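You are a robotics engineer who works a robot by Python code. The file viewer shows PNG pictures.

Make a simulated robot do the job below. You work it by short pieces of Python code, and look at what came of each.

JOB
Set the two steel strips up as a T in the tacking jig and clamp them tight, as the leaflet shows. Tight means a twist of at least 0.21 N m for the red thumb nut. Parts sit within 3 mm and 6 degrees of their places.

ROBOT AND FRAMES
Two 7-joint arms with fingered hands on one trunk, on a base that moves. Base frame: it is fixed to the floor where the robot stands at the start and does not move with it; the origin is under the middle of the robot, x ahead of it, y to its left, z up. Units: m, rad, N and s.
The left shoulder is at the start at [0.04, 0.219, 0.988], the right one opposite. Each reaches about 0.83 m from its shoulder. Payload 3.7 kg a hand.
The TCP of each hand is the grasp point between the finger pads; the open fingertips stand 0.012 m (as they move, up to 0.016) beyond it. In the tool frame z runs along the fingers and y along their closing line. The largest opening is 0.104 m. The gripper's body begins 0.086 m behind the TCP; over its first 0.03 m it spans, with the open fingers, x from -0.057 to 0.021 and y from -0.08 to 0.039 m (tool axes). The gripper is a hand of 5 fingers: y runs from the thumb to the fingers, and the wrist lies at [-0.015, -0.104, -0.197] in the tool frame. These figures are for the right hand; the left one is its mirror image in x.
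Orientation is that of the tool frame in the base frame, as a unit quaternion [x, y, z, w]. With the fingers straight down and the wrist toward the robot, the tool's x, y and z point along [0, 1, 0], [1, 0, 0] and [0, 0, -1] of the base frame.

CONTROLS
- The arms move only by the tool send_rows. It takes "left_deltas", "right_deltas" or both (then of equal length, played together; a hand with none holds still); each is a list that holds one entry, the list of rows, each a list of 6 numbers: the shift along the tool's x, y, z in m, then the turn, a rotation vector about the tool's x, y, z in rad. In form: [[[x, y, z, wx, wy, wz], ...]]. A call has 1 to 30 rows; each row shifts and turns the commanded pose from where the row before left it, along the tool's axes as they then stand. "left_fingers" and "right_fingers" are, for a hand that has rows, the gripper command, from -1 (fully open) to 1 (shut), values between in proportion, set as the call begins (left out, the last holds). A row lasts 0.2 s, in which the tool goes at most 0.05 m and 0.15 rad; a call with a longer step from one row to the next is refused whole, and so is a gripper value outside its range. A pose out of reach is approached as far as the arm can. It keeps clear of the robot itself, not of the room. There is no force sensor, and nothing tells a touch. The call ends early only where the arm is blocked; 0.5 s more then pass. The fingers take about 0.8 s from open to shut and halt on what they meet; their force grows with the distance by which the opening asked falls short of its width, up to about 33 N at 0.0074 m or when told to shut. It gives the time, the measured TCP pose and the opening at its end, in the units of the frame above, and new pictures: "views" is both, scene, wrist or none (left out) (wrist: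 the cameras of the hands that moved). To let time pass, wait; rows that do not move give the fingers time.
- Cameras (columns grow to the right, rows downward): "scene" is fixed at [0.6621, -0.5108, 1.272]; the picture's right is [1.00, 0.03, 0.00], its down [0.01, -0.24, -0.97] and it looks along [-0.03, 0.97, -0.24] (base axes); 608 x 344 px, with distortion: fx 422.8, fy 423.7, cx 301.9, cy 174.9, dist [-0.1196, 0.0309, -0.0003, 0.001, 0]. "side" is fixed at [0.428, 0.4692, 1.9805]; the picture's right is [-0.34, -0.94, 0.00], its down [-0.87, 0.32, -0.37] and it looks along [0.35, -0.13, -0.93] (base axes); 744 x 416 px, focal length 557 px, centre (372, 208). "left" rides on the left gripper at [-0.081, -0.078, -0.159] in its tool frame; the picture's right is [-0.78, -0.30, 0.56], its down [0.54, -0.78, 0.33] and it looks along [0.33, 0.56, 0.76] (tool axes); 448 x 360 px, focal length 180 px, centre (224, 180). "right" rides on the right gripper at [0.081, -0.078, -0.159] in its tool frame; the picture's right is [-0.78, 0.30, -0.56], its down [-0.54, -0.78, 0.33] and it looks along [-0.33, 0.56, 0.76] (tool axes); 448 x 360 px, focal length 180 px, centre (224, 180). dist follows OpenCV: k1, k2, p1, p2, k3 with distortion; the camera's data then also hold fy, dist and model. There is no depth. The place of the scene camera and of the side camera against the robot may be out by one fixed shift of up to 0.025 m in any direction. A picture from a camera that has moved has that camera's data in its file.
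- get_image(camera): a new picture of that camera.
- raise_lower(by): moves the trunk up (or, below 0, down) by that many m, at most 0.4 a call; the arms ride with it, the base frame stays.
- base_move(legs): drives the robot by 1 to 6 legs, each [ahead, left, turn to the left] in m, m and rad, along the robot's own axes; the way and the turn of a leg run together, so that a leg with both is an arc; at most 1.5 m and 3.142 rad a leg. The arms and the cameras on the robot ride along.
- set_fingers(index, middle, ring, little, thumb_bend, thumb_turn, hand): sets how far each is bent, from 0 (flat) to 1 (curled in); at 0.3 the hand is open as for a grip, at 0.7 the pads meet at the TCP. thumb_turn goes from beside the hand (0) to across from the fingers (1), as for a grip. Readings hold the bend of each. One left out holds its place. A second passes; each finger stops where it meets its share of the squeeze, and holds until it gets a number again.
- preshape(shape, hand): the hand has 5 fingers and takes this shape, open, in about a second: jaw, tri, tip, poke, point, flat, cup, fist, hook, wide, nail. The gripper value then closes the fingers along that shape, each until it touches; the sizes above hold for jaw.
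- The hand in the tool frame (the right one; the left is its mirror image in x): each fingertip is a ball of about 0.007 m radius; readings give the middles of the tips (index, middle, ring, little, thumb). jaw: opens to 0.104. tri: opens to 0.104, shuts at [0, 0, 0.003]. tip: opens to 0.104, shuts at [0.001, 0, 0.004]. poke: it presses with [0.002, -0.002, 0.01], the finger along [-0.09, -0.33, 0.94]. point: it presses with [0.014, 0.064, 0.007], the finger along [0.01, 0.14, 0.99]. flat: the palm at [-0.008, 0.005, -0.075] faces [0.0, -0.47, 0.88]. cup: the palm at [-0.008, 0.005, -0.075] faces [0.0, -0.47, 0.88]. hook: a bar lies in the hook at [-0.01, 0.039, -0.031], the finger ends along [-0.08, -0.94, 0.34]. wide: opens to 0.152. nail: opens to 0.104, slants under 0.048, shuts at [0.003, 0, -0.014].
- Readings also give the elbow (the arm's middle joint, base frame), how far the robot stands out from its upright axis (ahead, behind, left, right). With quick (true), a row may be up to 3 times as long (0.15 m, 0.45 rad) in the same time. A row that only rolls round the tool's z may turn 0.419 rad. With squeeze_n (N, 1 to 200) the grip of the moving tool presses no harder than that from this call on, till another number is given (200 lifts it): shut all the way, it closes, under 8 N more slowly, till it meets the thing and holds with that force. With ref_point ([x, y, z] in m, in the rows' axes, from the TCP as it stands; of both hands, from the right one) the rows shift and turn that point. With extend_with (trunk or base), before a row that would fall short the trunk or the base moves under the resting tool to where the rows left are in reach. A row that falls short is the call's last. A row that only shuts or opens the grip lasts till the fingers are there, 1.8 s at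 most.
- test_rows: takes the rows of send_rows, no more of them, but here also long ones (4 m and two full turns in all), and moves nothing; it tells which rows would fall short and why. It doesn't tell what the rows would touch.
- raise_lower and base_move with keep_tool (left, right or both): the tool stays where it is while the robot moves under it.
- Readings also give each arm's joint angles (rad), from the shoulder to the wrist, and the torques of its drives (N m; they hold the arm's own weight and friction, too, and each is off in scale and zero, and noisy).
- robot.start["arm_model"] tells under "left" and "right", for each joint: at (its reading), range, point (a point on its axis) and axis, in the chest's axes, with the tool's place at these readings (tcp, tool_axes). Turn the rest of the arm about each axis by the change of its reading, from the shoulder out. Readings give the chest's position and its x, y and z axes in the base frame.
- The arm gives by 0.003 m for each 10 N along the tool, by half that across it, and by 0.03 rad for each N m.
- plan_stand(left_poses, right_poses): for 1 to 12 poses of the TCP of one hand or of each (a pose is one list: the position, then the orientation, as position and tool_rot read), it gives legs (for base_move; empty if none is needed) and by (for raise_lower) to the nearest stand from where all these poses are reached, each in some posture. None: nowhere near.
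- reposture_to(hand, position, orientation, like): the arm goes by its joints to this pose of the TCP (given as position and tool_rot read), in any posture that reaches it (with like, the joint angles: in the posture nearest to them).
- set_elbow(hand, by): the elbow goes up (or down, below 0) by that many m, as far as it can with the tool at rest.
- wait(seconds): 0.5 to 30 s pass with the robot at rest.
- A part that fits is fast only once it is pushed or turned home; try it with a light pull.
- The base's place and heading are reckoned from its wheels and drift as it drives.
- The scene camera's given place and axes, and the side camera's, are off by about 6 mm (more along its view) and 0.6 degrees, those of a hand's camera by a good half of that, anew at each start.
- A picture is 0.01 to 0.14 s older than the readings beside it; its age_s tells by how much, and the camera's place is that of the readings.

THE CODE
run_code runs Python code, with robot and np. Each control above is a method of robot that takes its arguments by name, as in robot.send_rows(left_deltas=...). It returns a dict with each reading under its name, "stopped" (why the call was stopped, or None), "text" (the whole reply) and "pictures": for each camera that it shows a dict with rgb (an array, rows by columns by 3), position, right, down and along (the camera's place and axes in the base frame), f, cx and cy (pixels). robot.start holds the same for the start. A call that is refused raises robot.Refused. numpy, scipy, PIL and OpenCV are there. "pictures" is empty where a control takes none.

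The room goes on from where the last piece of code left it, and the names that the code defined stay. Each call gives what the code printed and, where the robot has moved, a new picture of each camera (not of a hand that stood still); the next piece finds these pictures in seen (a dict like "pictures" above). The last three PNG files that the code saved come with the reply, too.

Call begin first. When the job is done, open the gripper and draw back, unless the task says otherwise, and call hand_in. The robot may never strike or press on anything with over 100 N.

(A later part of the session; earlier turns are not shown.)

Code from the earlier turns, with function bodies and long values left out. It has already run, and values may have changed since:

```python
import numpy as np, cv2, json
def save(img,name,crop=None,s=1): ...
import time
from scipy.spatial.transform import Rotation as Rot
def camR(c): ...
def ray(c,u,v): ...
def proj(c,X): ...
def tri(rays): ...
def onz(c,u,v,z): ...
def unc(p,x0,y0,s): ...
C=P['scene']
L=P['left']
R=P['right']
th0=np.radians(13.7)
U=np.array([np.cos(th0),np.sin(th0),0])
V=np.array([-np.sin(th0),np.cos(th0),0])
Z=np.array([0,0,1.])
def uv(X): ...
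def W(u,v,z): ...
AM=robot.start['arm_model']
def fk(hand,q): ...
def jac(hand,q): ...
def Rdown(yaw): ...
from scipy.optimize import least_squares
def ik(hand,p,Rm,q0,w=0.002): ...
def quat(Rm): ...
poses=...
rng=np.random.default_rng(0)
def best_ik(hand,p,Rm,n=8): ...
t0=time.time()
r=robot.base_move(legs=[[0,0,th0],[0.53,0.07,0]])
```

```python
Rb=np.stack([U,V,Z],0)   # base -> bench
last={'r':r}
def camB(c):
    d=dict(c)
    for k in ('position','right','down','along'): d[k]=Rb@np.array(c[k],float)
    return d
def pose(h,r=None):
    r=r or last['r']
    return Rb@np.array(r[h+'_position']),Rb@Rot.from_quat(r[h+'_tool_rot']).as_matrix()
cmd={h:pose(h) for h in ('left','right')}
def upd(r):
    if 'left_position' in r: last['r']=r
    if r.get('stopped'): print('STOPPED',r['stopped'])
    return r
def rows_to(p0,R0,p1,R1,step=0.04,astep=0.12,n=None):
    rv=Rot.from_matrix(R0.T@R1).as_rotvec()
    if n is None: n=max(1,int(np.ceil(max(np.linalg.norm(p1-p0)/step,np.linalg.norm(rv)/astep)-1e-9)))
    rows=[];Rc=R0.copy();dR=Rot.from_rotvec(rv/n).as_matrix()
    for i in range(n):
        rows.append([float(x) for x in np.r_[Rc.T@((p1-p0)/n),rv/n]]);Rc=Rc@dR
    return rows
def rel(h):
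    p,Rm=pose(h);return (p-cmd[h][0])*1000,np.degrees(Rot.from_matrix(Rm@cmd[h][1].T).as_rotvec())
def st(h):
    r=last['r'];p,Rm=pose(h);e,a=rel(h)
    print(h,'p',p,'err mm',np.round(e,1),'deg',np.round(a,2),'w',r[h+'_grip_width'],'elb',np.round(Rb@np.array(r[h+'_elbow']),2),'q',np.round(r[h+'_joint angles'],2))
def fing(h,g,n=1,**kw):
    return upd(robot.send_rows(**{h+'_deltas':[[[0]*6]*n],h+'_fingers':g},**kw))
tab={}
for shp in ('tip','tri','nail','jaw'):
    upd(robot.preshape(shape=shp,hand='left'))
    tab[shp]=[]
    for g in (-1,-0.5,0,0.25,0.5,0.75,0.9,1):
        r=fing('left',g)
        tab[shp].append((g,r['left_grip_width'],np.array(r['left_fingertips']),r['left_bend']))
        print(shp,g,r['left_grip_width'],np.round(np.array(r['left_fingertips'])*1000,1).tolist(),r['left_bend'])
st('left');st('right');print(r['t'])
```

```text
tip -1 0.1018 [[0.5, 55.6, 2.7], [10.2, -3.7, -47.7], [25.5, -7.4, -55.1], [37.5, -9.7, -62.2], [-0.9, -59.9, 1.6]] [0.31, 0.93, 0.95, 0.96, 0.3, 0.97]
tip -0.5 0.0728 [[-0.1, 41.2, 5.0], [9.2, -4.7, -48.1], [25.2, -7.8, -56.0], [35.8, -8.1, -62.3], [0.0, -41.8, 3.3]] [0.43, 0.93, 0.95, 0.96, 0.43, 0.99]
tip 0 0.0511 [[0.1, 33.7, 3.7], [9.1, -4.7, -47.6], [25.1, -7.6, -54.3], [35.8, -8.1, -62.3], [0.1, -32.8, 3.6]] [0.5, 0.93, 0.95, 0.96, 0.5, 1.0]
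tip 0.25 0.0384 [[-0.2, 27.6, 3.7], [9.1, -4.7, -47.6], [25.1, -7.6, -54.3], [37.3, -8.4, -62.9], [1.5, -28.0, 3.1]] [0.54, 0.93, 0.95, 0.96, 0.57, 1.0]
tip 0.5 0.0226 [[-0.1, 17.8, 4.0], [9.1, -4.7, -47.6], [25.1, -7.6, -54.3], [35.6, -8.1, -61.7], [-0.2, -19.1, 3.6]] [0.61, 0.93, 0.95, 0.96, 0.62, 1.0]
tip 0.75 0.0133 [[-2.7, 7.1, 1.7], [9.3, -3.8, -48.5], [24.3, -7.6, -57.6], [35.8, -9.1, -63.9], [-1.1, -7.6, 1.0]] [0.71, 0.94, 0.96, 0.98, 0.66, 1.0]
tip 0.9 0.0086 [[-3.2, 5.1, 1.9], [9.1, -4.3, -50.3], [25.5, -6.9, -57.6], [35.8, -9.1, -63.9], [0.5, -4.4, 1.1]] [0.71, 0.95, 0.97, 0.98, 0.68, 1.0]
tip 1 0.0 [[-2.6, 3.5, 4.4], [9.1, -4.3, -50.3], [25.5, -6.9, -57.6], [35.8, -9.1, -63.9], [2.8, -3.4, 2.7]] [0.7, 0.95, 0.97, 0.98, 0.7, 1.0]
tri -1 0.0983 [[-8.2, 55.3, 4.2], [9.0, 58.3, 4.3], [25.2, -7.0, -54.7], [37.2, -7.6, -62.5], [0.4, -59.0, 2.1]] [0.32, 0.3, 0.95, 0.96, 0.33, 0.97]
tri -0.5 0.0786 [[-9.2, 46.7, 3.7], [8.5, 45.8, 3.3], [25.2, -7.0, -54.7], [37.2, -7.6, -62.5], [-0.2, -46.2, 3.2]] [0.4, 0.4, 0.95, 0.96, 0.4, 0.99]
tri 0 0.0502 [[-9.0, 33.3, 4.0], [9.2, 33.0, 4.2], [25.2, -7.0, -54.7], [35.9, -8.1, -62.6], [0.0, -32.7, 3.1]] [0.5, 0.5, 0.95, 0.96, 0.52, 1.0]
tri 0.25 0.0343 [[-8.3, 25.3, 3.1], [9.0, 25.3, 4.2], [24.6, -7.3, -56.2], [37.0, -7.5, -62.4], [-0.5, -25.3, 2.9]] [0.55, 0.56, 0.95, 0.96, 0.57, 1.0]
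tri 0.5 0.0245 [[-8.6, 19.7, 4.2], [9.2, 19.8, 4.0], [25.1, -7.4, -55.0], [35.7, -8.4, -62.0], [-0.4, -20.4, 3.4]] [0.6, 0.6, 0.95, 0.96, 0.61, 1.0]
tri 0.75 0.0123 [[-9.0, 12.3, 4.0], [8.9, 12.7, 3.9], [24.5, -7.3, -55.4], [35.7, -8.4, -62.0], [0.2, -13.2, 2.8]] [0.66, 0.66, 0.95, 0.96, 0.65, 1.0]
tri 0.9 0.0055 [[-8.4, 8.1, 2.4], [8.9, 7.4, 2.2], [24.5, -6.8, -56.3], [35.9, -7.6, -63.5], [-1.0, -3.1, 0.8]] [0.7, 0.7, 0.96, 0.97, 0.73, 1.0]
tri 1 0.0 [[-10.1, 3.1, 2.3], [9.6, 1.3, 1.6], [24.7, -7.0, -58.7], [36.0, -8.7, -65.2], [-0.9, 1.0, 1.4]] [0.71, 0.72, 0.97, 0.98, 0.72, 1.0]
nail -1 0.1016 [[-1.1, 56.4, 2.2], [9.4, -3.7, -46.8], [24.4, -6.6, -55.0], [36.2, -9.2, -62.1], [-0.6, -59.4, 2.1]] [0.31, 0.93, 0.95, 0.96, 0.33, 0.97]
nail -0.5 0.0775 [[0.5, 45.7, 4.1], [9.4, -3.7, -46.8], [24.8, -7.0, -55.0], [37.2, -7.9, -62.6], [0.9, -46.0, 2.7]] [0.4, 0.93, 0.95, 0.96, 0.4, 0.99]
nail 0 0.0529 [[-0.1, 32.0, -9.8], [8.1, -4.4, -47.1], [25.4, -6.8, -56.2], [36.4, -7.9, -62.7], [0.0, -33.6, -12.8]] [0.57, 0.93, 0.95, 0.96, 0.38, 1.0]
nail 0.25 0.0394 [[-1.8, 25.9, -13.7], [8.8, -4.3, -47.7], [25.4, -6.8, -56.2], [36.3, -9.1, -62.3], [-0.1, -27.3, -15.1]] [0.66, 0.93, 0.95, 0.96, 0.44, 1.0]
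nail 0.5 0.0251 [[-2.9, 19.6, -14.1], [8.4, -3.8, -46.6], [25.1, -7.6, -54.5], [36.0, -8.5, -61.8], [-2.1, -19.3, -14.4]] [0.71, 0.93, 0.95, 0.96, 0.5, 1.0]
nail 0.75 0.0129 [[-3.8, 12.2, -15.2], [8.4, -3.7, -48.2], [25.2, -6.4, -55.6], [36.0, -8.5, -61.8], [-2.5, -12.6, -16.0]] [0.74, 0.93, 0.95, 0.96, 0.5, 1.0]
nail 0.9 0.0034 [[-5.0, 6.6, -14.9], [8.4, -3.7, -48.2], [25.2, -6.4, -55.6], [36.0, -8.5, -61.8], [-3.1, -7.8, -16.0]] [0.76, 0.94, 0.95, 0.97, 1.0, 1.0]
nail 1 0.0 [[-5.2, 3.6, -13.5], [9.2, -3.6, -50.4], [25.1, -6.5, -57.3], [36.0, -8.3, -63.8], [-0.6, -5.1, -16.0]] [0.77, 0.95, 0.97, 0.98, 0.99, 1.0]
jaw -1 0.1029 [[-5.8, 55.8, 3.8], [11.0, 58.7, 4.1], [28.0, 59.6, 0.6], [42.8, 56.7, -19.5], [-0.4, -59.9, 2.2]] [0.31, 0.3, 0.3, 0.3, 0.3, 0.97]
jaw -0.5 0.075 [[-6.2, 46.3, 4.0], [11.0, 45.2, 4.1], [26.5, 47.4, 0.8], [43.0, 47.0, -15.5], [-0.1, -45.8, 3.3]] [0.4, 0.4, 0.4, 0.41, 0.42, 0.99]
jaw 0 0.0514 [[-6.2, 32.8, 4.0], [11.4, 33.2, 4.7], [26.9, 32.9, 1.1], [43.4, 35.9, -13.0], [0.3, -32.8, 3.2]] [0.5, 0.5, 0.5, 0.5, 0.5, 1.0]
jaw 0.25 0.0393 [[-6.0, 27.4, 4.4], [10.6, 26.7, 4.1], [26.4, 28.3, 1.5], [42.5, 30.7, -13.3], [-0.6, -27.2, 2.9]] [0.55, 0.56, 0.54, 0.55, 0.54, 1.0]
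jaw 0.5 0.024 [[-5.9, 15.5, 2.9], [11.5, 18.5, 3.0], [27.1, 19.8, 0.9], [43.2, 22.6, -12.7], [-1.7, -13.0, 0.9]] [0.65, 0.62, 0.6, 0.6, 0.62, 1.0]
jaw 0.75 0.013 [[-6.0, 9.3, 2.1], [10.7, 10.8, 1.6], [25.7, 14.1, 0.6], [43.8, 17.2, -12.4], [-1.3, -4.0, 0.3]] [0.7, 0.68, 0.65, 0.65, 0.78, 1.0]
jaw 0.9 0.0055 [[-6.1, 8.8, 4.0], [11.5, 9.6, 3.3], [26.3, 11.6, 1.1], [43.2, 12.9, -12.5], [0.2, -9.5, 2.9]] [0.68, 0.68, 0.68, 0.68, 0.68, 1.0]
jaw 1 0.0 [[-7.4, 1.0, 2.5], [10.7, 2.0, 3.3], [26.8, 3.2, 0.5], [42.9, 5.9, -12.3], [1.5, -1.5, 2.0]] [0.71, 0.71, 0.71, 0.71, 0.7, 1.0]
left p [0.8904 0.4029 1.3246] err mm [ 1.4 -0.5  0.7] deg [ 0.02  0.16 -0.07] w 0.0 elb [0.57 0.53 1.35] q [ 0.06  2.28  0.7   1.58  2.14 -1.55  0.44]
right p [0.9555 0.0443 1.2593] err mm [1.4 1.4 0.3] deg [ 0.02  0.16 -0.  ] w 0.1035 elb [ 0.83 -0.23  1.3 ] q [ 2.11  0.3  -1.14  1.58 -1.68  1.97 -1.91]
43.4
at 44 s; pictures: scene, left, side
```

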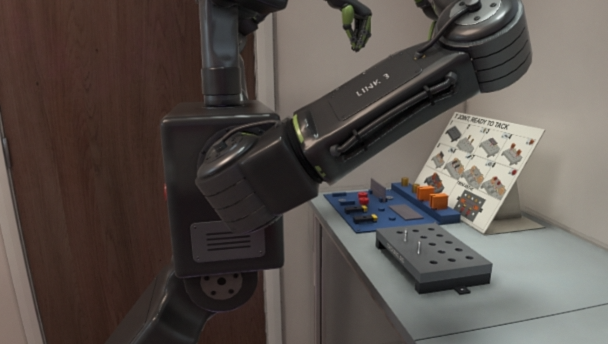

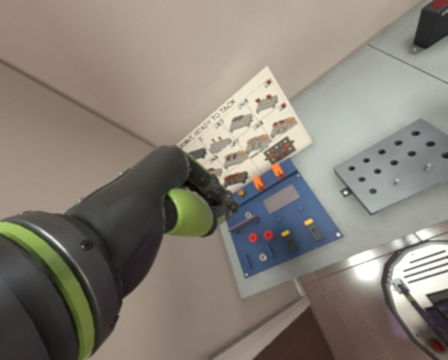

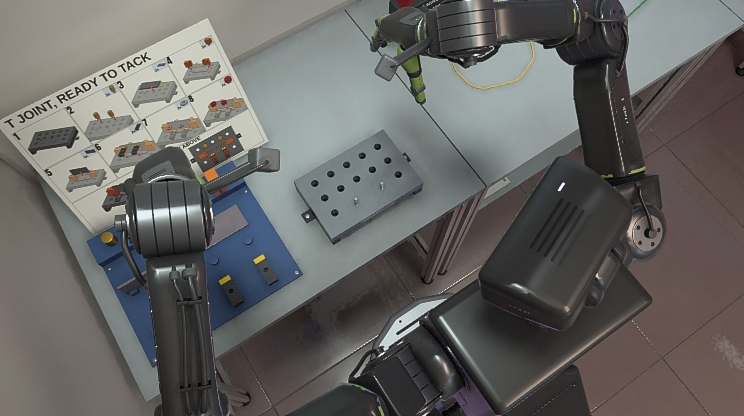

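```python
def chest(r=None):
    r=r or last['r']
    return Rb@np.array(r['chest position']),Rb@np.array(r['chest axes']).T
def ikB(h,p,Rm,q0,w=0.002):
    cp,cR=chest();return ik(h,cR.T@(np.array(p)-cp),cR.T@Rm,np.array(q0),w)
def fkB(h,q):
    cp,cR=chest();p,Rm,pts,axs=fk(h,q);return cp+cR@p,cR@Rm,pts@cR.T+cp
def ikc(h,p,Rm,q0):
    cp,cR=chest();p=cR.T@(np.array(p)-cp);Rm=cR.T@Rm;rg=np.array(AM[h]['range'])
    def f(q):
        a,b,_,_=fk(h,q);x=(q-rg.mean(1))/(rg[:,1]-rg[:,0])*2
        return np.r_[a-p,0.3*Rot.from_matrix(b@Rm.T).as_rotvec(),0.003*x**3]
    r=least_squares(f,np.clip(q0,rg[:,0]+.01,rg[:,1]-.01),bounds=(rg[:,0],rg[:,1]),max_nfev=60)
    return r.x,np.linalg.norm(r.fun[:6])
D=lambda d:Rdown(np.radians(d))
q0=np.array([1.5,0.6,-1.4,1.6,1.3,-1.4,1.2])
for n,p,yaws in [('home',(.92,.35,1.15),(0,)),('pin1',(1.122,.596,.93),(0,30)),('forkA',(1.11,.43,.93),(-90,-45,0,45,90)),('forkB',(1.11,.36,.93),(-90,0,90)),('jig',(.96,.108,.93),(-135,-90,-45,0,45)),('washer',(.894,.552,.88),(0,)),('clamp',(.9,.36,.88),(-90,0,90))]:
    for y in yaws:
        q,e=ikc('left',p,D(y),q0);print(n,y,np.round(q,2),round(e,4),np.round(fkB('left',q)[2][3],2))
qh,e=ikc('left',(.92,.35,1.25),D(0),q0)
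qc=np.array(last['r']['left_joint angles'])
for s in np.linspace(0,1,9):
    p,Rm,pts=fkB('left',qc+(qh-qc)*s);print(np.round(p,2),np.round(pts[3],2),np.round(pts[5],2))
```

```text
home 0 [ 2.16  1.22 -1.44  2.13  1.6  -1.65  0.9 ] 0.0 [0.67 0.58 1.21]
pin1 0 [ 1.22  1.06 -0.97  1.03  1.35 -1.08 -0.12] 0.0 [0.73 0.56 1.09]
pin1 30 [ 1.31  1.07 -1.17  1.2   1.01 -1.15  0.67] 0.0 [0.73 0.56 1.1 ]
forkA -90 [ 1.48  0.58 -1.16  0.38  1.85 -1.75 -1.72] 0.0002 [0.84 0.45 1.12]
forkA -45 [ 1.23  0.95 -1.01  1.19  1.67 -1.23 -0.66] 0.0 [0.76 0.54 1.08]
forkA 0 [ 1.28  1.05 -1.19  1.56  1.12 -1.12  0.52] 0.0 [0.74 0.56 1.09]
forkA 45 [ 1.56  0.9  -1.58  1.56  0.92 -1.47  1.48] 0.0 [0.78 0.53 1.13]
forkA 90 [ 1.74  0.6  -1.93  1.19  1.25 -1.73  2.12] 0.0 [0.84 0.46 1.18]
forkB -90 [ 1.42  0.64 -1.21  0.75  1.94 -1.6  -1.46] 0.0 [0.83 0.47 1.11]
forkB 0 [ 1.35  0.95 -1.29  1.65  1.04 -1.17  0.73] 0.0 [0.76 0.54 1.1 ]
forkB 90 [ 1.78  0.46 -1.99  1.19  1.37 -1.75  2.24] 0.0 [0.86 0.42 1.19]
jig -135 [ 1.45  0.42 -1.41  1.41  2.08 -1.53 -1.36] 0.0 [0.86 0.4  1.1 ]
jig -90 [ 1.31  0.62 -1.26  1.79  1.69 -1.18 -0.49] 0.0 [0.83 0.46 1.07]
jig -45 [ 1.4   0.68 -1.41  2.09  1.1  -1.15  0.67] 0.0 [0.82 0.48 1.1 ]
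jig 0 [ 1.74  0.44 -1.78  2.13  0.98 -1.46  1.76] 0.0 [0.86 0.41 1.18]
jig 45 [ 1.97  0.11 -2.    1.88  1.44 -1.61  2.48] 0.0 [0.87 0.31 1.25]
washer 0 [ 0.72  1.87 -1.12  2.02  1.37 -0.51  0.37] 0.0 [0.52 0.6  1.2 ]
clamp -90 [ 0.83  1.3  -0.9   1.89  1.96 -1.28 -1.14] 0.0 [0.65 0.59 1.08]
clamp 0 [ 0.74  1.45 -0.97  2.44  0.77 -1.16  1.11] 0.0001 [0.61 0.6  1.1 ]
clamp 90 [ 1.85  0.81 -2.12  2.16  1.37 -1.8   2.88] 0.0001 [0.79 0.51 1.19]
[0.89 0.4  1.32] [0.57 0.52 1.35] [0.79 0.41 1.52]
[0.86 0.48 1.31] [0.52 0.56 1.31] [0.74 0.5  1.5 ]
[0.84 0.52 1.27] [0.51 0.58 1.25] [0.71 0.56 1.46]
[0.84 0.53 1.23] [0.52 0.6  1.2 ] [0.72 0.6  1.41]
[0.86 0.51 1.21] [0.55 0.61 1.16] [0.75 0.6  1.38]
[0.89 0.47 1.2 ] [0.6  0.61 1.15] [0.79 0.57 1.37]
[0.91 0.42 1.21] [0.65 0.6  1.17] [0.82 0.51 1.39]
[0.92 0.38 1.23] [0.68 0.58 1.21] [0.83 0.44 1.42]
[0.92 0.35 1.25] [0.68 0.56 1.27] [0.82 0.37 1.45]
at 44 s; pictures: none, as the robot has not moved
```

```python
upd(robot.raise_lower(by=0.05))
upd(robot.base_move(legs=[[0,-0.035,0]]))
upd(robot.preshape(shape='tip',hand='left'))
qh,e=ikc('left',(.95,.30,1.30),D(0),q0);print(qh,e)
def repo(h,p,Rm,like):
    r=upd(robot.reposture_to(hand=h,position=[float(x) for x in Rb.T@np.array(p)],orientation=[float(x) for x in quat(Rb.T@Rm)],like=[float(x) for x in like]))
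    cmd[h]=(np.array(p,float),Rm.copy());st(h);return r
r=repo('left',(.95,.30,1.30),D(0),qh)
cmd['right']=pose('right')
print(r['text'])
```

```text
[ 2.3824  0.9706 -1.5262  1.7686  1.7014 -1.7265  0.8053] 2.5473777893862482e-05
Traceback (most recent call last):
  File "code9", line 9, in <module>
    r=repo('left',(.95,.30,1.30),D(0),qh)
  File "code9", line 7, in repo
    r=upd(robot.reposture_to(hand=h,position=[float(x) for x in Rb.T@np.array(p)],orientation=[float(x) for x in quat(Rb.T@Rm)],like=[float(x) for x in like]))
          ~~~~~~~~~~~~~~~~~~^^^^^^^^^^^^^^^^^^^^^^^^^^^^^^^^^^^^^^^^^^^^^^^^^^^^^^^^^^^^^^^^^^^^^^^^^^^^^^^^^^^^^^^^^^^^^^^^^^^^^^^^^^^^^^^^^^^^^^^^^^^^^^^^^^
Refused: it found no way there; nothing moved
at 51 s; pictures: scene, right, left, side
```

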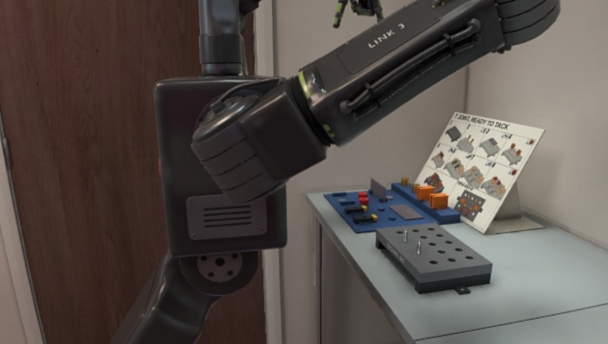

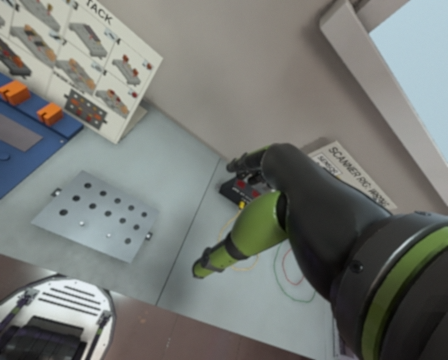

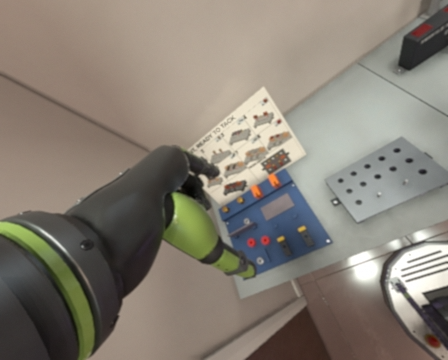

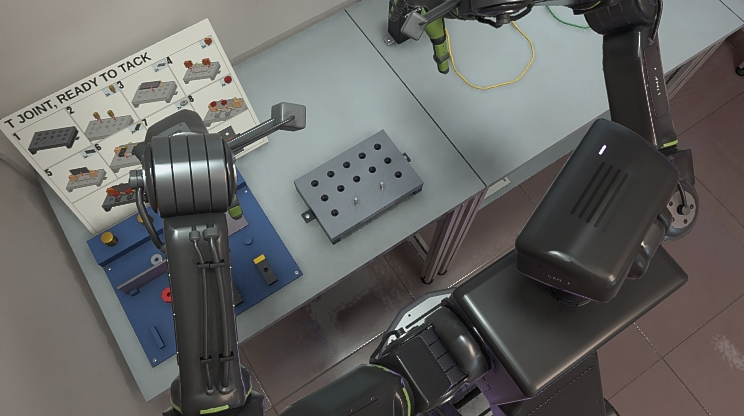

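```python
pt=(.96,.38,1.15)
qh,e=ikc('left',pt,D(0),q0);print(qh,e)
qc=np.array(last['r']['left_joint angles'])
for s in np.linspace(0,1,7):
    p,Rm,pts=fkB('left',qc+(qh-qc)*s);print(np.round(p,2),np.round(pts[3],2),np.round(pts[5],2))
r=repo('left',pt,D(0),qh)
cmd['right']=pose('right')
print(r['text'])
```

```text
[ 1.8736  1.3466 -1.3361  2.0395  1.4608 -1.5126  0.6816] 1.6575845030640568e-05
[0.89 0.37 1.38] [0.57 0.49 1.4 ] [0.79 0.38 1.57]
[0.87 0.46 1.34] [0.53 0.52 1.36] [0.75 0.47 1.53]
[0.86 0.51 1.28] [0.51 0.55 1.3 ] [0.74 0.52 1.47]
[0.87 0.51 1.22] [0.52 0.57 1.24] [0.76 0.54 1.41]
[0.9  0.48 1.18] [0.56 0.58 1.21] [0.8  0.52 1.37]
[0.94 0.43 1.15] [0.61 0.57 1.2 ] [0.83 0.47 1.35]
[0.96 0.38 1.15] [0.65 0.56 1.22] [0.86 0.39 1.35]
left p [0.9605 0.3804 1.1505] err mm [0.5 0.4 0.5] deg [-0.3   0.2  -0.05] w 0.096 elb [0.66 0.56 1.21] q [ 1.77  1.35 -1.22  2.05  1.45 -1.53  0.68]
t: 57.2
left_position: [0.8431, 0.5971, 1.1505]
left_tool_rot: [0.618, 0.786, -0.003, 0.001]
left_grip_width: 0.096
left_shape: tip
left_bend: [0.31, 0.93, 0.95, 0.96, 0.35, 0.97]
left_fingertips: [[0.0014, 0.0575, 0.0023], [0.0086, -0.0042, -0.0467], [0.0251, -0.0072, -0.0552], [0.0358, -0.0082, -0.0612], [-0.0002, -0.0602, -0.0001]]
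left_joint angles: [1.77, 1.346, -1.223, 2.046, 1.449, -1.532, 0.682]
left_joint torques: [8.96, -2.84, 6.67, -0.6, -0.49, 0.63, -0.13]
left_elbow: [0.5033, 0.7035, 1.214]
right_position: [0.9262, 0.2339, 1.3091]
right_tool_rot: [0.615, 0.789, -0.001, 0.0]
right_grip_width: 0.1035
right_shape: jaw
right_bend: [0.3, 0.3, 0.3, 0.3, 0.3, 0.97]
right_fingertips: [[0.0067, 0.0572, 0.0035], [-0.0112, 0.0587, 0.004], [-0.0274, 0.0591, 0.0], [-0.0427, 0.0564, -0.0191], [0.0003, -0.0594, 0.002]]
right_joint angles: [2.103, 0.312, -1.138, 1.599, -1.676, 1.969, -1.901]
right_joint torques: [10.6, 1.24, 5.23, -3.65, -0.71, -0.14, -0.11]
right_elbow: [0.8727, -0.0545, 1.357]
trunk travel left (down, up): [-0.424, 0.047]
robot x, y, heading: [0.5071, 0.1641, 0.249]
stands out: [0.501, 0.324, 0.595, 0.369]
chest position: [0.5075, 0.1648, 1.1892]
chest axes: [[0.97, 0.2429, -0.0019], [-0.2429, 0.97, -0.0015], [0.0015, 0.0019, 1.0]]
at 58 s; pictures: scene, left, side
```

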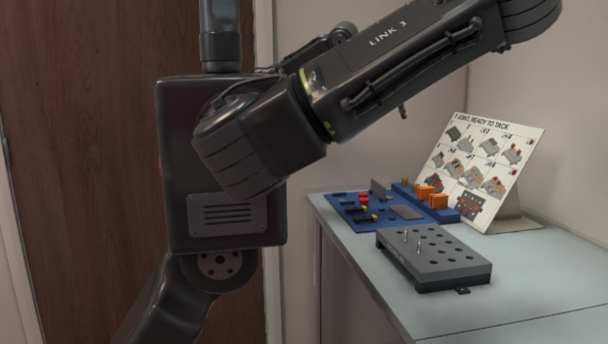

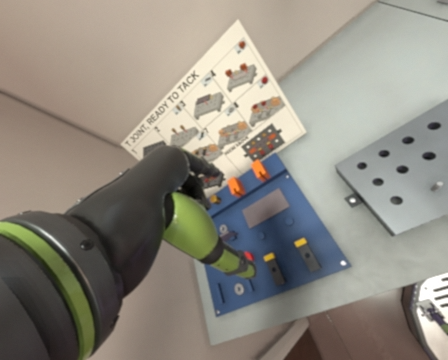

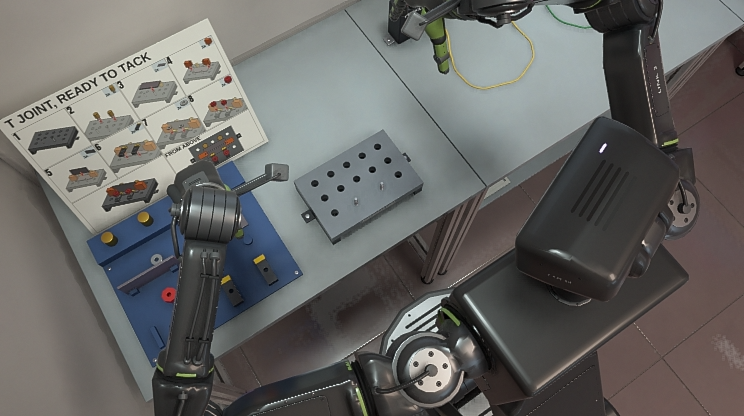

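```python
def goto(h,p,Rm=None,step=0.04,astep=0.12,n=None,test=True,quiet=False,**kw):
    p=np.array(p,float);p0,R0=cmd[h]
    if Rm is None: Rm=R0
    rows=rows_to(p0,R0,p,Rm,step,astep,n)
    for i in range(0,len(rows),30):
        ch=rows[i:i+30]
        r=upd(robot.send_rows(**{h+'_deltas':[ch]},**kw))
        if r.get('stopped'):
            print(r['text'][:400]);cmd[h]=pose(h);st(h);raise RuntimeError('stopped')
    cmd[h]=(p,Rm.copy())
    if not quiet: st(h)
    return r
shots=[]
def shot(cam,tag=''):
    r=robot.get_image(camera=cam)
    c=camB(r['pictures'][cam]);c['cam']=cam;c['tag']=tag;c['id']=len(shots)
    if cam in ('left','right'):
        c['tcp']=pose(cam);c['cmd']=(cmd[cam][0].copy(),cmd[cam][1].copy());c['tips']=np.array(last['r'][cam+'_fingertips']);c['q']=np.array(last['r'][cam+'_joint angles'])
    shots.append(c);return c
def test(h,p,Rm):
    rows=rows_to(*cmd[h],np.array(p,float),Rm)
    print(robot.test_rows(**{h+'_deltas':[rows]})['text'])
test('left',(1.11,.55,1.03),D(0))
goto('left',(1.11,.55,1.03),D(0));a=shot('left','leaf')
goto('left',(1.12,.42,0.99),D(0));b=shot('left','leaf')
save(a['rgb'],'a.png',None,3);save(b['rgb'],'b.png',None,3)
print(robot.get_image(camera='left').keys())
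```

```text
every row is in reach
left fingertips at the last pose, as now bent (base frame): [[1.003, 0.811, 1.027], [0.942, 0.804, 1.077], [0.935, 0.82, 1.085], [0.932, 0.83, 1.092], [0.89, 0.783, 1.029]]
left p [1.1095 0.5492 1.0314] err mm [-0.5 -0.8  1.4] deg [ 0.18  0.14 -0.05] w 0.096 elb [0.71 0.54 1.19] q [ 1.51  1.16 -1.34  1.17  1.48 -1.08 -0.  ]
left p [1.1181 0.4198 0.9901] err mm [-1.9 -0.2  0.1] deg [ 0.25  0.05 -0.05] w 0.096 elb [0.74 0.53 1.18] q [ 1.45  1.08 -1.41  1.49  1.23 -1.03  0.47]
dict_keys(['stopped', 'text', 'taken', 'pictures'])
at 68 s; pictures: scene, left, side, a.png, b.png
```

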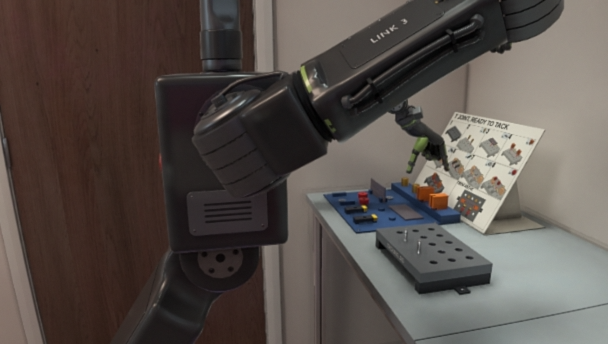

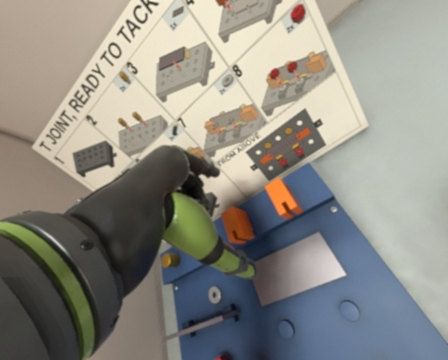

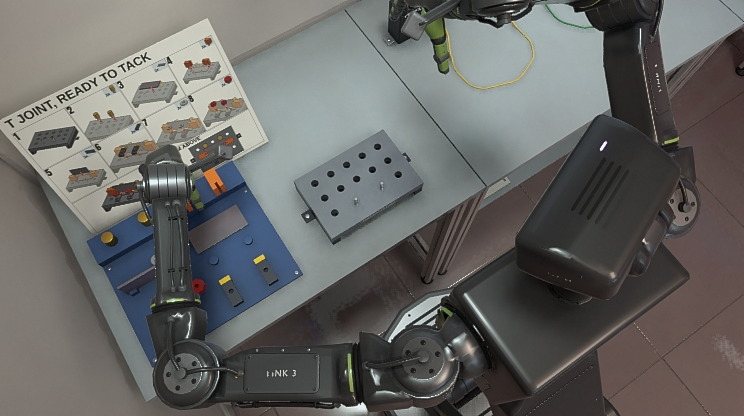

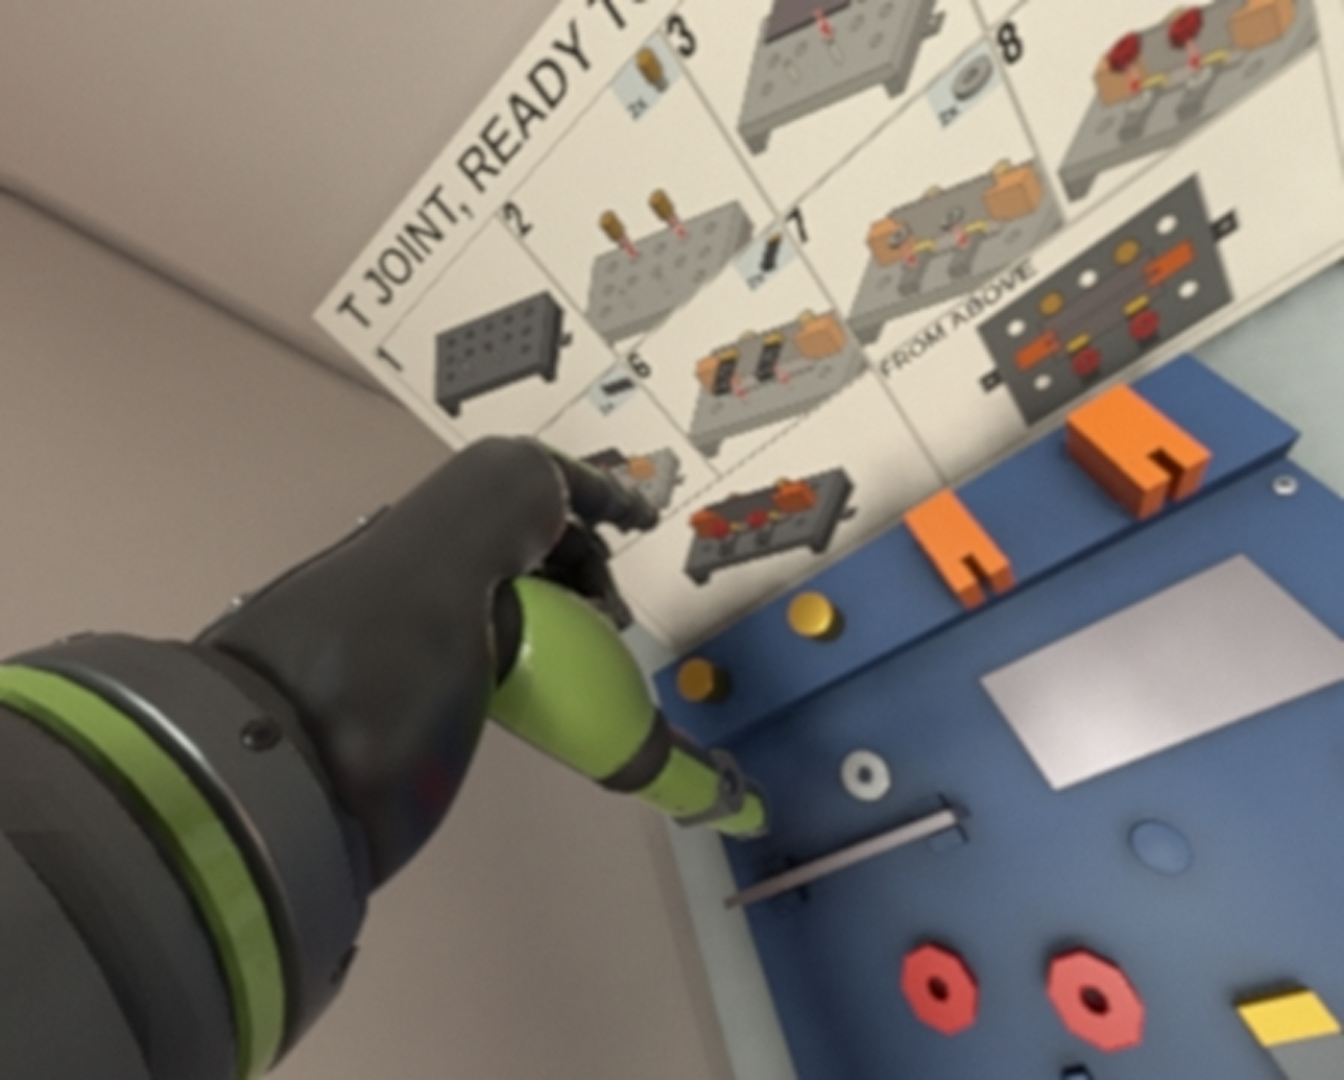

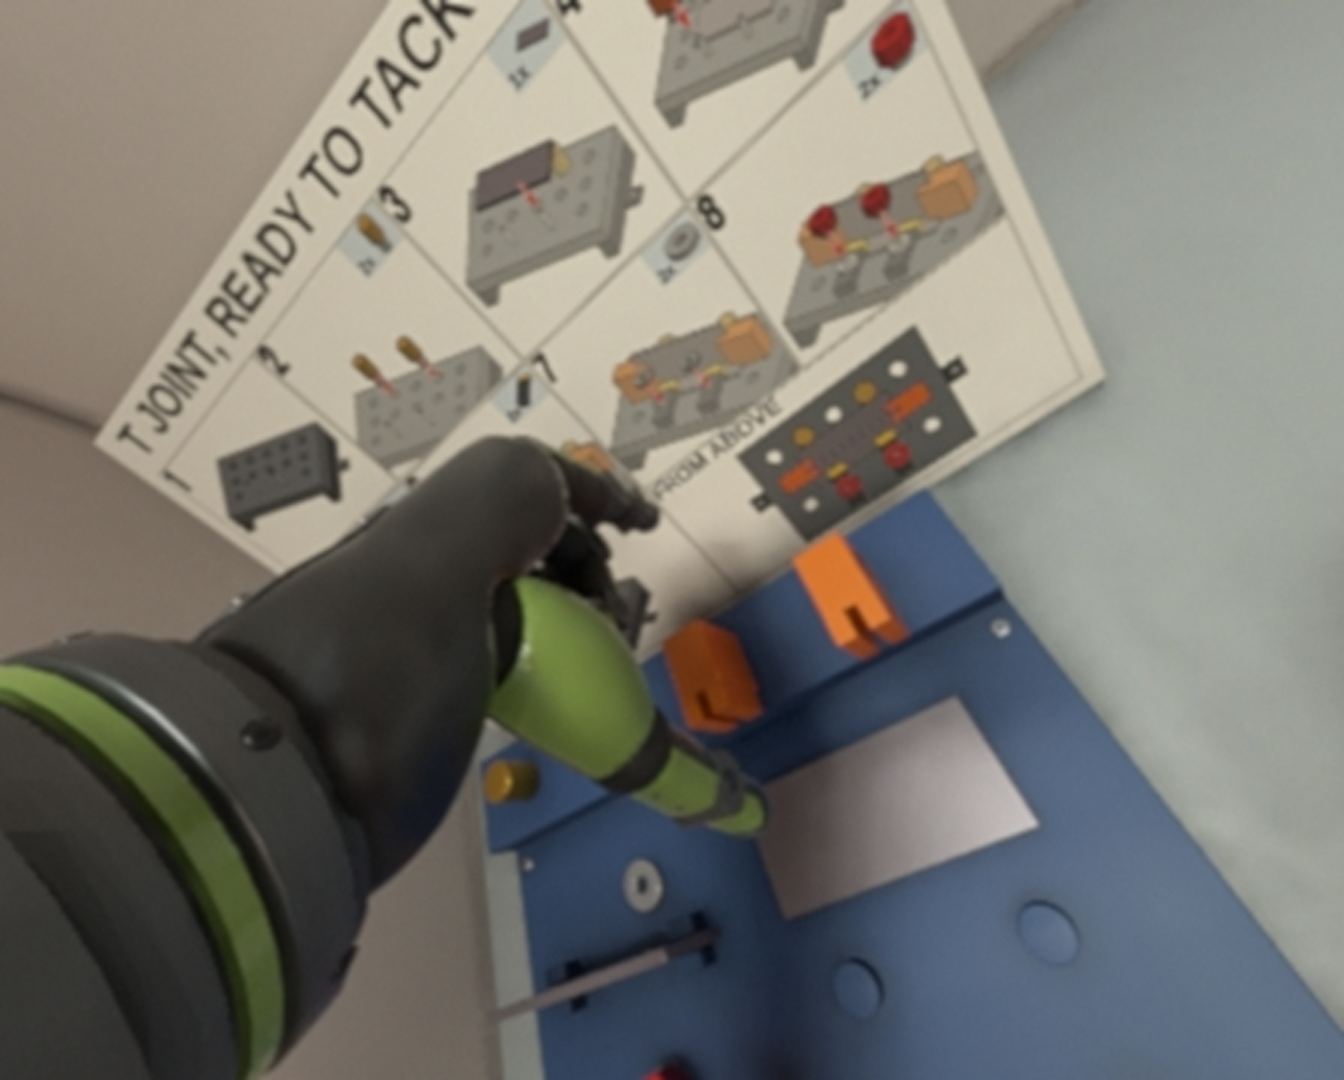

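```python
goto('right',(0.95,-0.25,1.2),D(0))
views=[((1.02,.58,1.02),0),((0.97,.50,1.0),0),((1.0,.42,0.99),-30),((1.02,.30,1.0),-45),((1.0,.22,0.99),0),((0.98,.16,0.98),-45),((0.96,.10,0.99),-90),((1.03,.10,1.03),-60),((0.99,.13,0.98),0),((1.0,.20,0.99),30),((0.95,0.2,1.05),-20)]
for p,y in views:
    goto('left',p,D(y));shot('left','cal')
def mosaic(cs,name,cols=3,s=1):
    ims=[c['rgb'] if isinstance(c,dict) else c for c in cs]
    while len(ims)%cols: ims.append(np.zeros_like(ims[0]))
    save(np.vstack([np.hstack(ims[i:i+cols]) for i in range(0,len(ims),cols)]),name,None,s)
mosaic(shots[2:],'a.png',4)
```

```text
right p [ 0.9466 -0.2496  1.199 ] err mm [-3.4  0.4 -1. ] deg [ 0.    0.   -0.14] w 0.1035 elb [ 0.69 -0.47  1.25] q [ 2.04  1.22 -1.36  2.06 -1.6   1.65 -2.29]
left p [1.0197 0.5797 1.0197] err mm [-0.3 -0.3 -0.3] deg [ 0.16 -0.02 -0.14] w 0.096 elb [0.62 0.57 1.19] q [ 1.4   1.46 -1.3   1.46  1.54 -1.03 -0.01]
left p [0.9706 0.4969 1.0001] err mm [ 0.6 -3.1  0.1] deg [ 0.25  0.05 -0.05] w 0.096 elb [0.58 0.57 1.19] q [ 1.33  1.6  -1.31  1.89  1.37 -0.97  0.35]
left p [1.002  0.4206 0.9894] err mm [ 2.   0.6 -0.6] deg [0.11 0.05 0.04] w 0.096 elb [0.64 0.57 1.18] q [ 1.3   1.41 -1.29  1.78  1.66 -0.95 -0.21]
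left p [1.0205 0.3011 0.9997] err mm [ 0.5  1.1 -0.3] deg [0.19 0.17 0.12] w 0.096 elb [0.71 0.54 1.17] q [ 1.36  1.16 -1.27  1.82  1.62 -1.06 -0.17]
left p [0.9991 0.2206 0.9908] err mm [-0.9  0.6  0.8] deg [-0.27 -0.21  0.11] w 0.096 elb [0.77 0.5  1.16] q [ 1.41  0.93 -1.37  2.16  0.92 -1.45  1.22]
left p [0.9796 0.1583 0.9813] err mm [-0.4 -1.7  1.3] deg [ 0.17 -0.19 -0.03] w 0.096 elb [0.78 0.5  1.15] q [ 1.4   0.92 -1.38  2.08  1.26 -1.06  0.4 ]
left p [0.9592 0.0999 0.9907] err mm [-0.8 -0.1  0.7] deg [0.13 0.1  0.19] w 0.096 elb [0.82 0.45 1.15] q [ 1.4   0.71 -1.33  1.82  1.78 -1.16 -0.53]
left p [1.0284 0.1005 1.0305] err mm [-1.6  0.5  0.5] deg [-0.02  0.11 -0.01] w 0.096 elb [0.83 0.44 1.17] q [ 1.51  0.67 -1.35  1.74  1.55 -1.12  0.02]
left p [0.9901 0.1299 0.9797] err mm [ 0.1 -0.1 -0.3] deg [-0.18 -0.14  0.2 ] w 0.096 elb [0.83 0.44 1.16] q [ 1.46  0.65 -1.49  2.13  0.86 -1.56  1.46]
left p [1.     0.1999 0.9904] err mm [-0.  -0.1  0.4] deg [-0.23 -0.11  0.14] w 0.096 elb [0.83 0.44 1.17] q [ 1.49  0.69 -1.47  2.08  0.92 -1.83  1.8 ]
left p [0.9496 0.1999 1.0508] err mm [-0.4 -0.1  0.8] deg [-0.1  -0.05 -0.02] w 0.096 elb [0.75 0.52 1.19] q [ 1.56  1.02 -1.32  2.28  1.22 -1.36  0.92]
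at 107 s; pictures: scene, right, left, side, a.png
```

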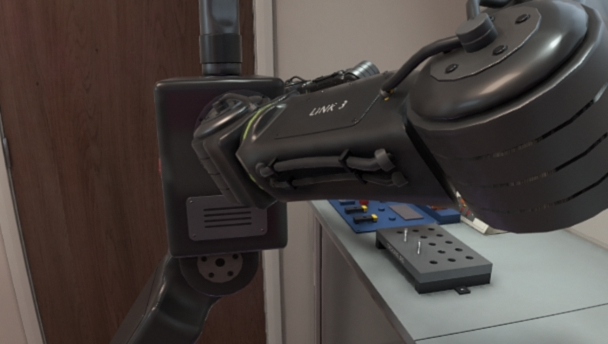

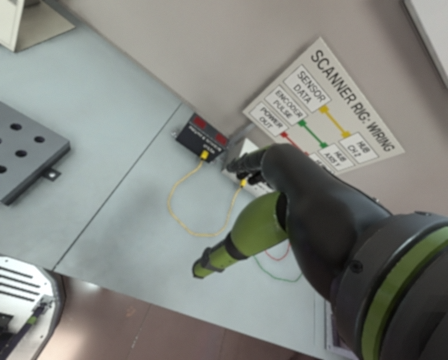

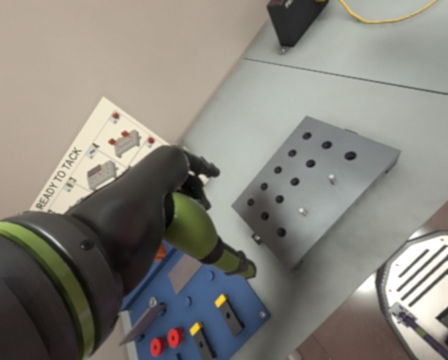

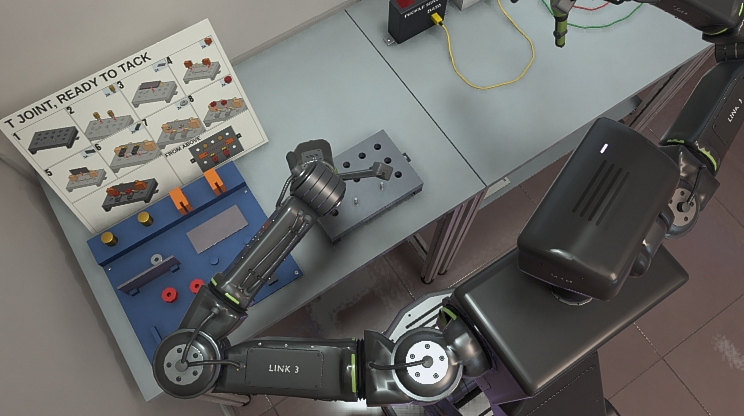

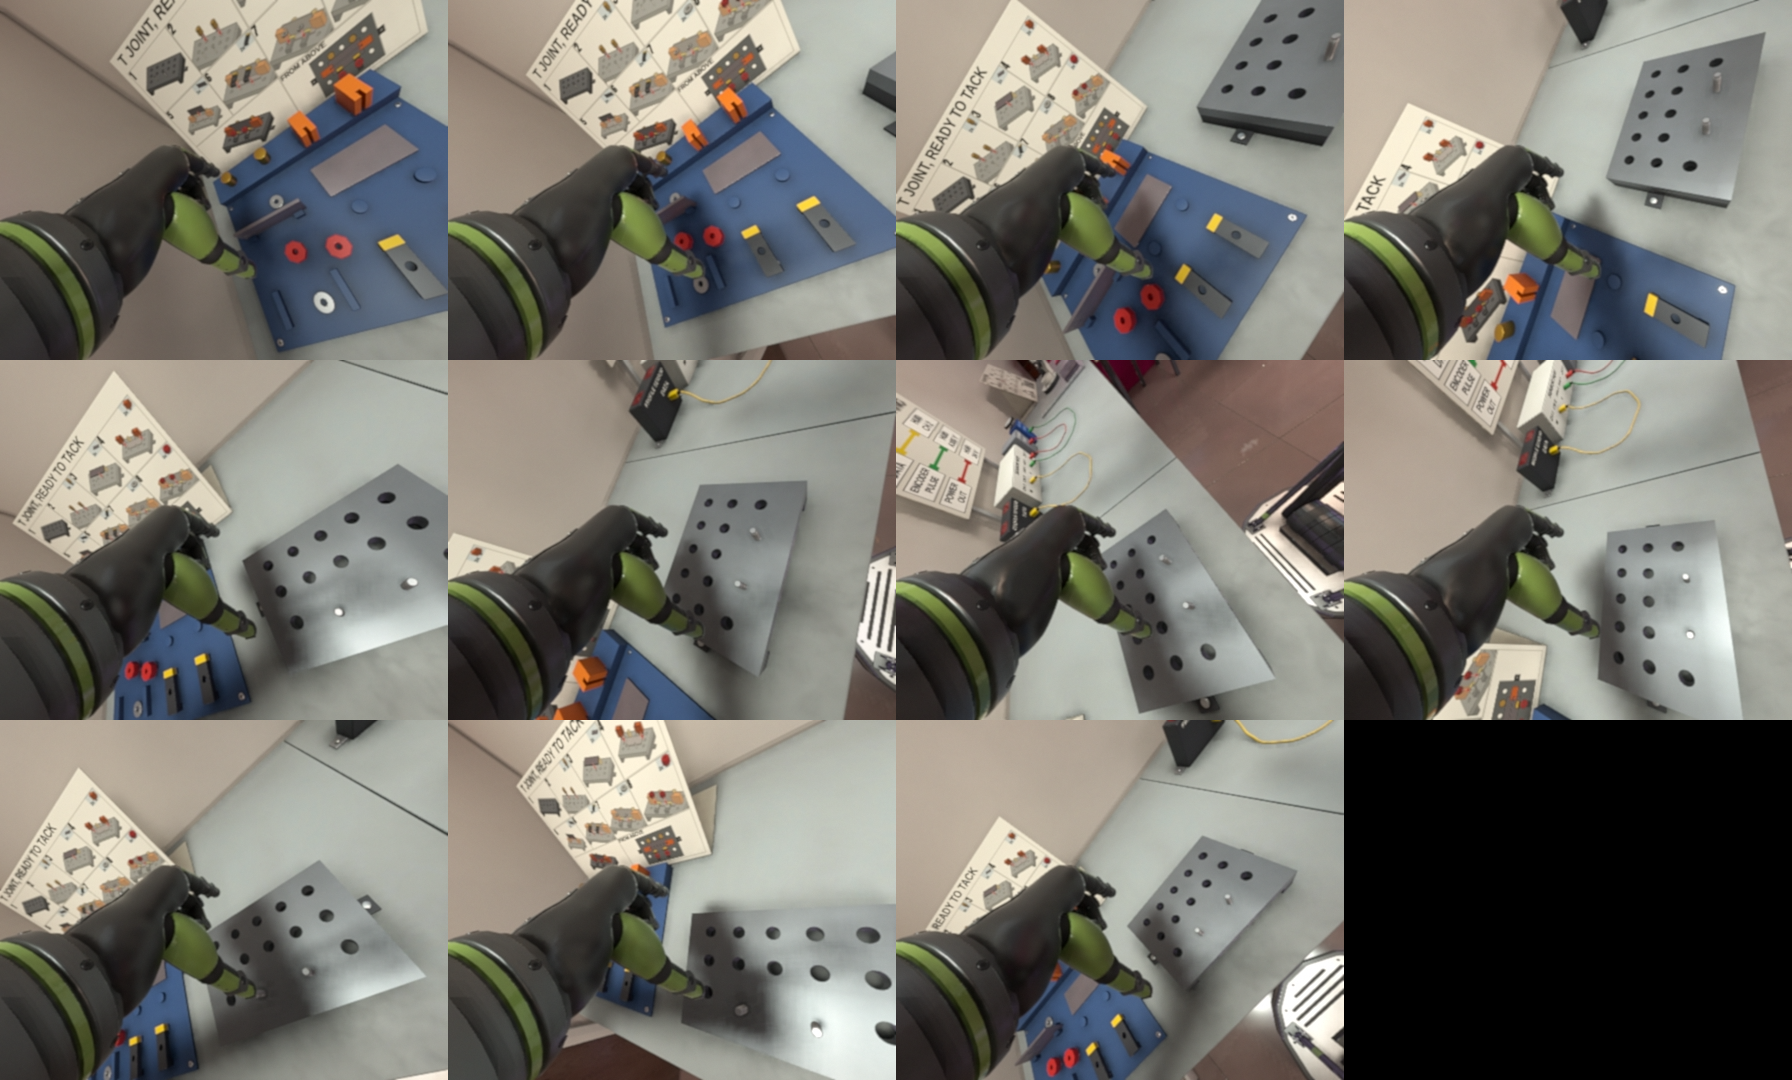

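```python
from scipy import ndimage as ndi
def rect(c,cen,hu,hv,res=0.0005,eu=(1,0,0),ev=(0,1,0)):
    # picture: up = +eu, left = +ev
    nu=int(round(hu/res));nv=int(round(hv/res))
    a=(nu-np.arange(2*nu+1))*res;b=(nv-np.arange(2*nv+1))*res
    X=np.array(cen)[None,None]+a[:,None,None]*np.array(eu)+b[None,:,None]*np.array(ev)
    p=proj(c,X.reshape(-1,3)).reshape(len(a),len(b),2).astype(np.float32)
    return cv2.remap(c['rgb'],p[...,0],p[...,1],cv2.INTER_CUBIC,borderValue=(255,0,255)),X
HOLES={'b1':(.04,.08),'b2':(.04,.04),'b3':(.04,0),'b4':(.04,-.04),'b5':(.04,-.08),'m1':(0,.08),'m2':(0,.04),'m3':(0,0),'m4':(0,-.04),'m5':(0,-.08),'f1':(-.04,.08),'f5':(-.04,-.08)}
J0=np.array([.960,.108,.910])
ims=[rect(c,J0,0.09,0.13,0.0006)[0] for c in shots[4:13]]
for im in ims:
    for a,b in HOLES.values(): cv2.circle(im,(int(round(217-b/0.0006)),int(round(150-a/0.0006))),1,(255,0,0),-1)
mosaic(ims,'a.png',3)
for c in shots[4:8]:
    p,Rm=c['tcp'];print(Rm.T@(c['position']-p),(camR(c)@Rm).ravel())
```

```text
[-0.0813 -0.0773 -0.1583] [-0.7771 -0.2958  0.5556  0.5341 -0.777   0.3332  0.3332  0.5556  0.7617]
[-0.0801 -0.0782 -0.1596] [-0.7776 -0.2956  0.5551  0.5339 -0.7767  0.3344  0.3323  0.5563  0.7617]
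[-0.0822 -0.0763 -0.1593] [-0.7754 -0.2972  0.5572  0.5356 -0.7769  0.3311  0.3345  0.5552  0.7615]
[-0.0795 -0.0771 -0.1563] [-0.7767 -0.2945  0.5568  0.5344 -0.7761  0.3348  0.3335  0.5576  0.7602]
at 107 s; pictures: a.png
```

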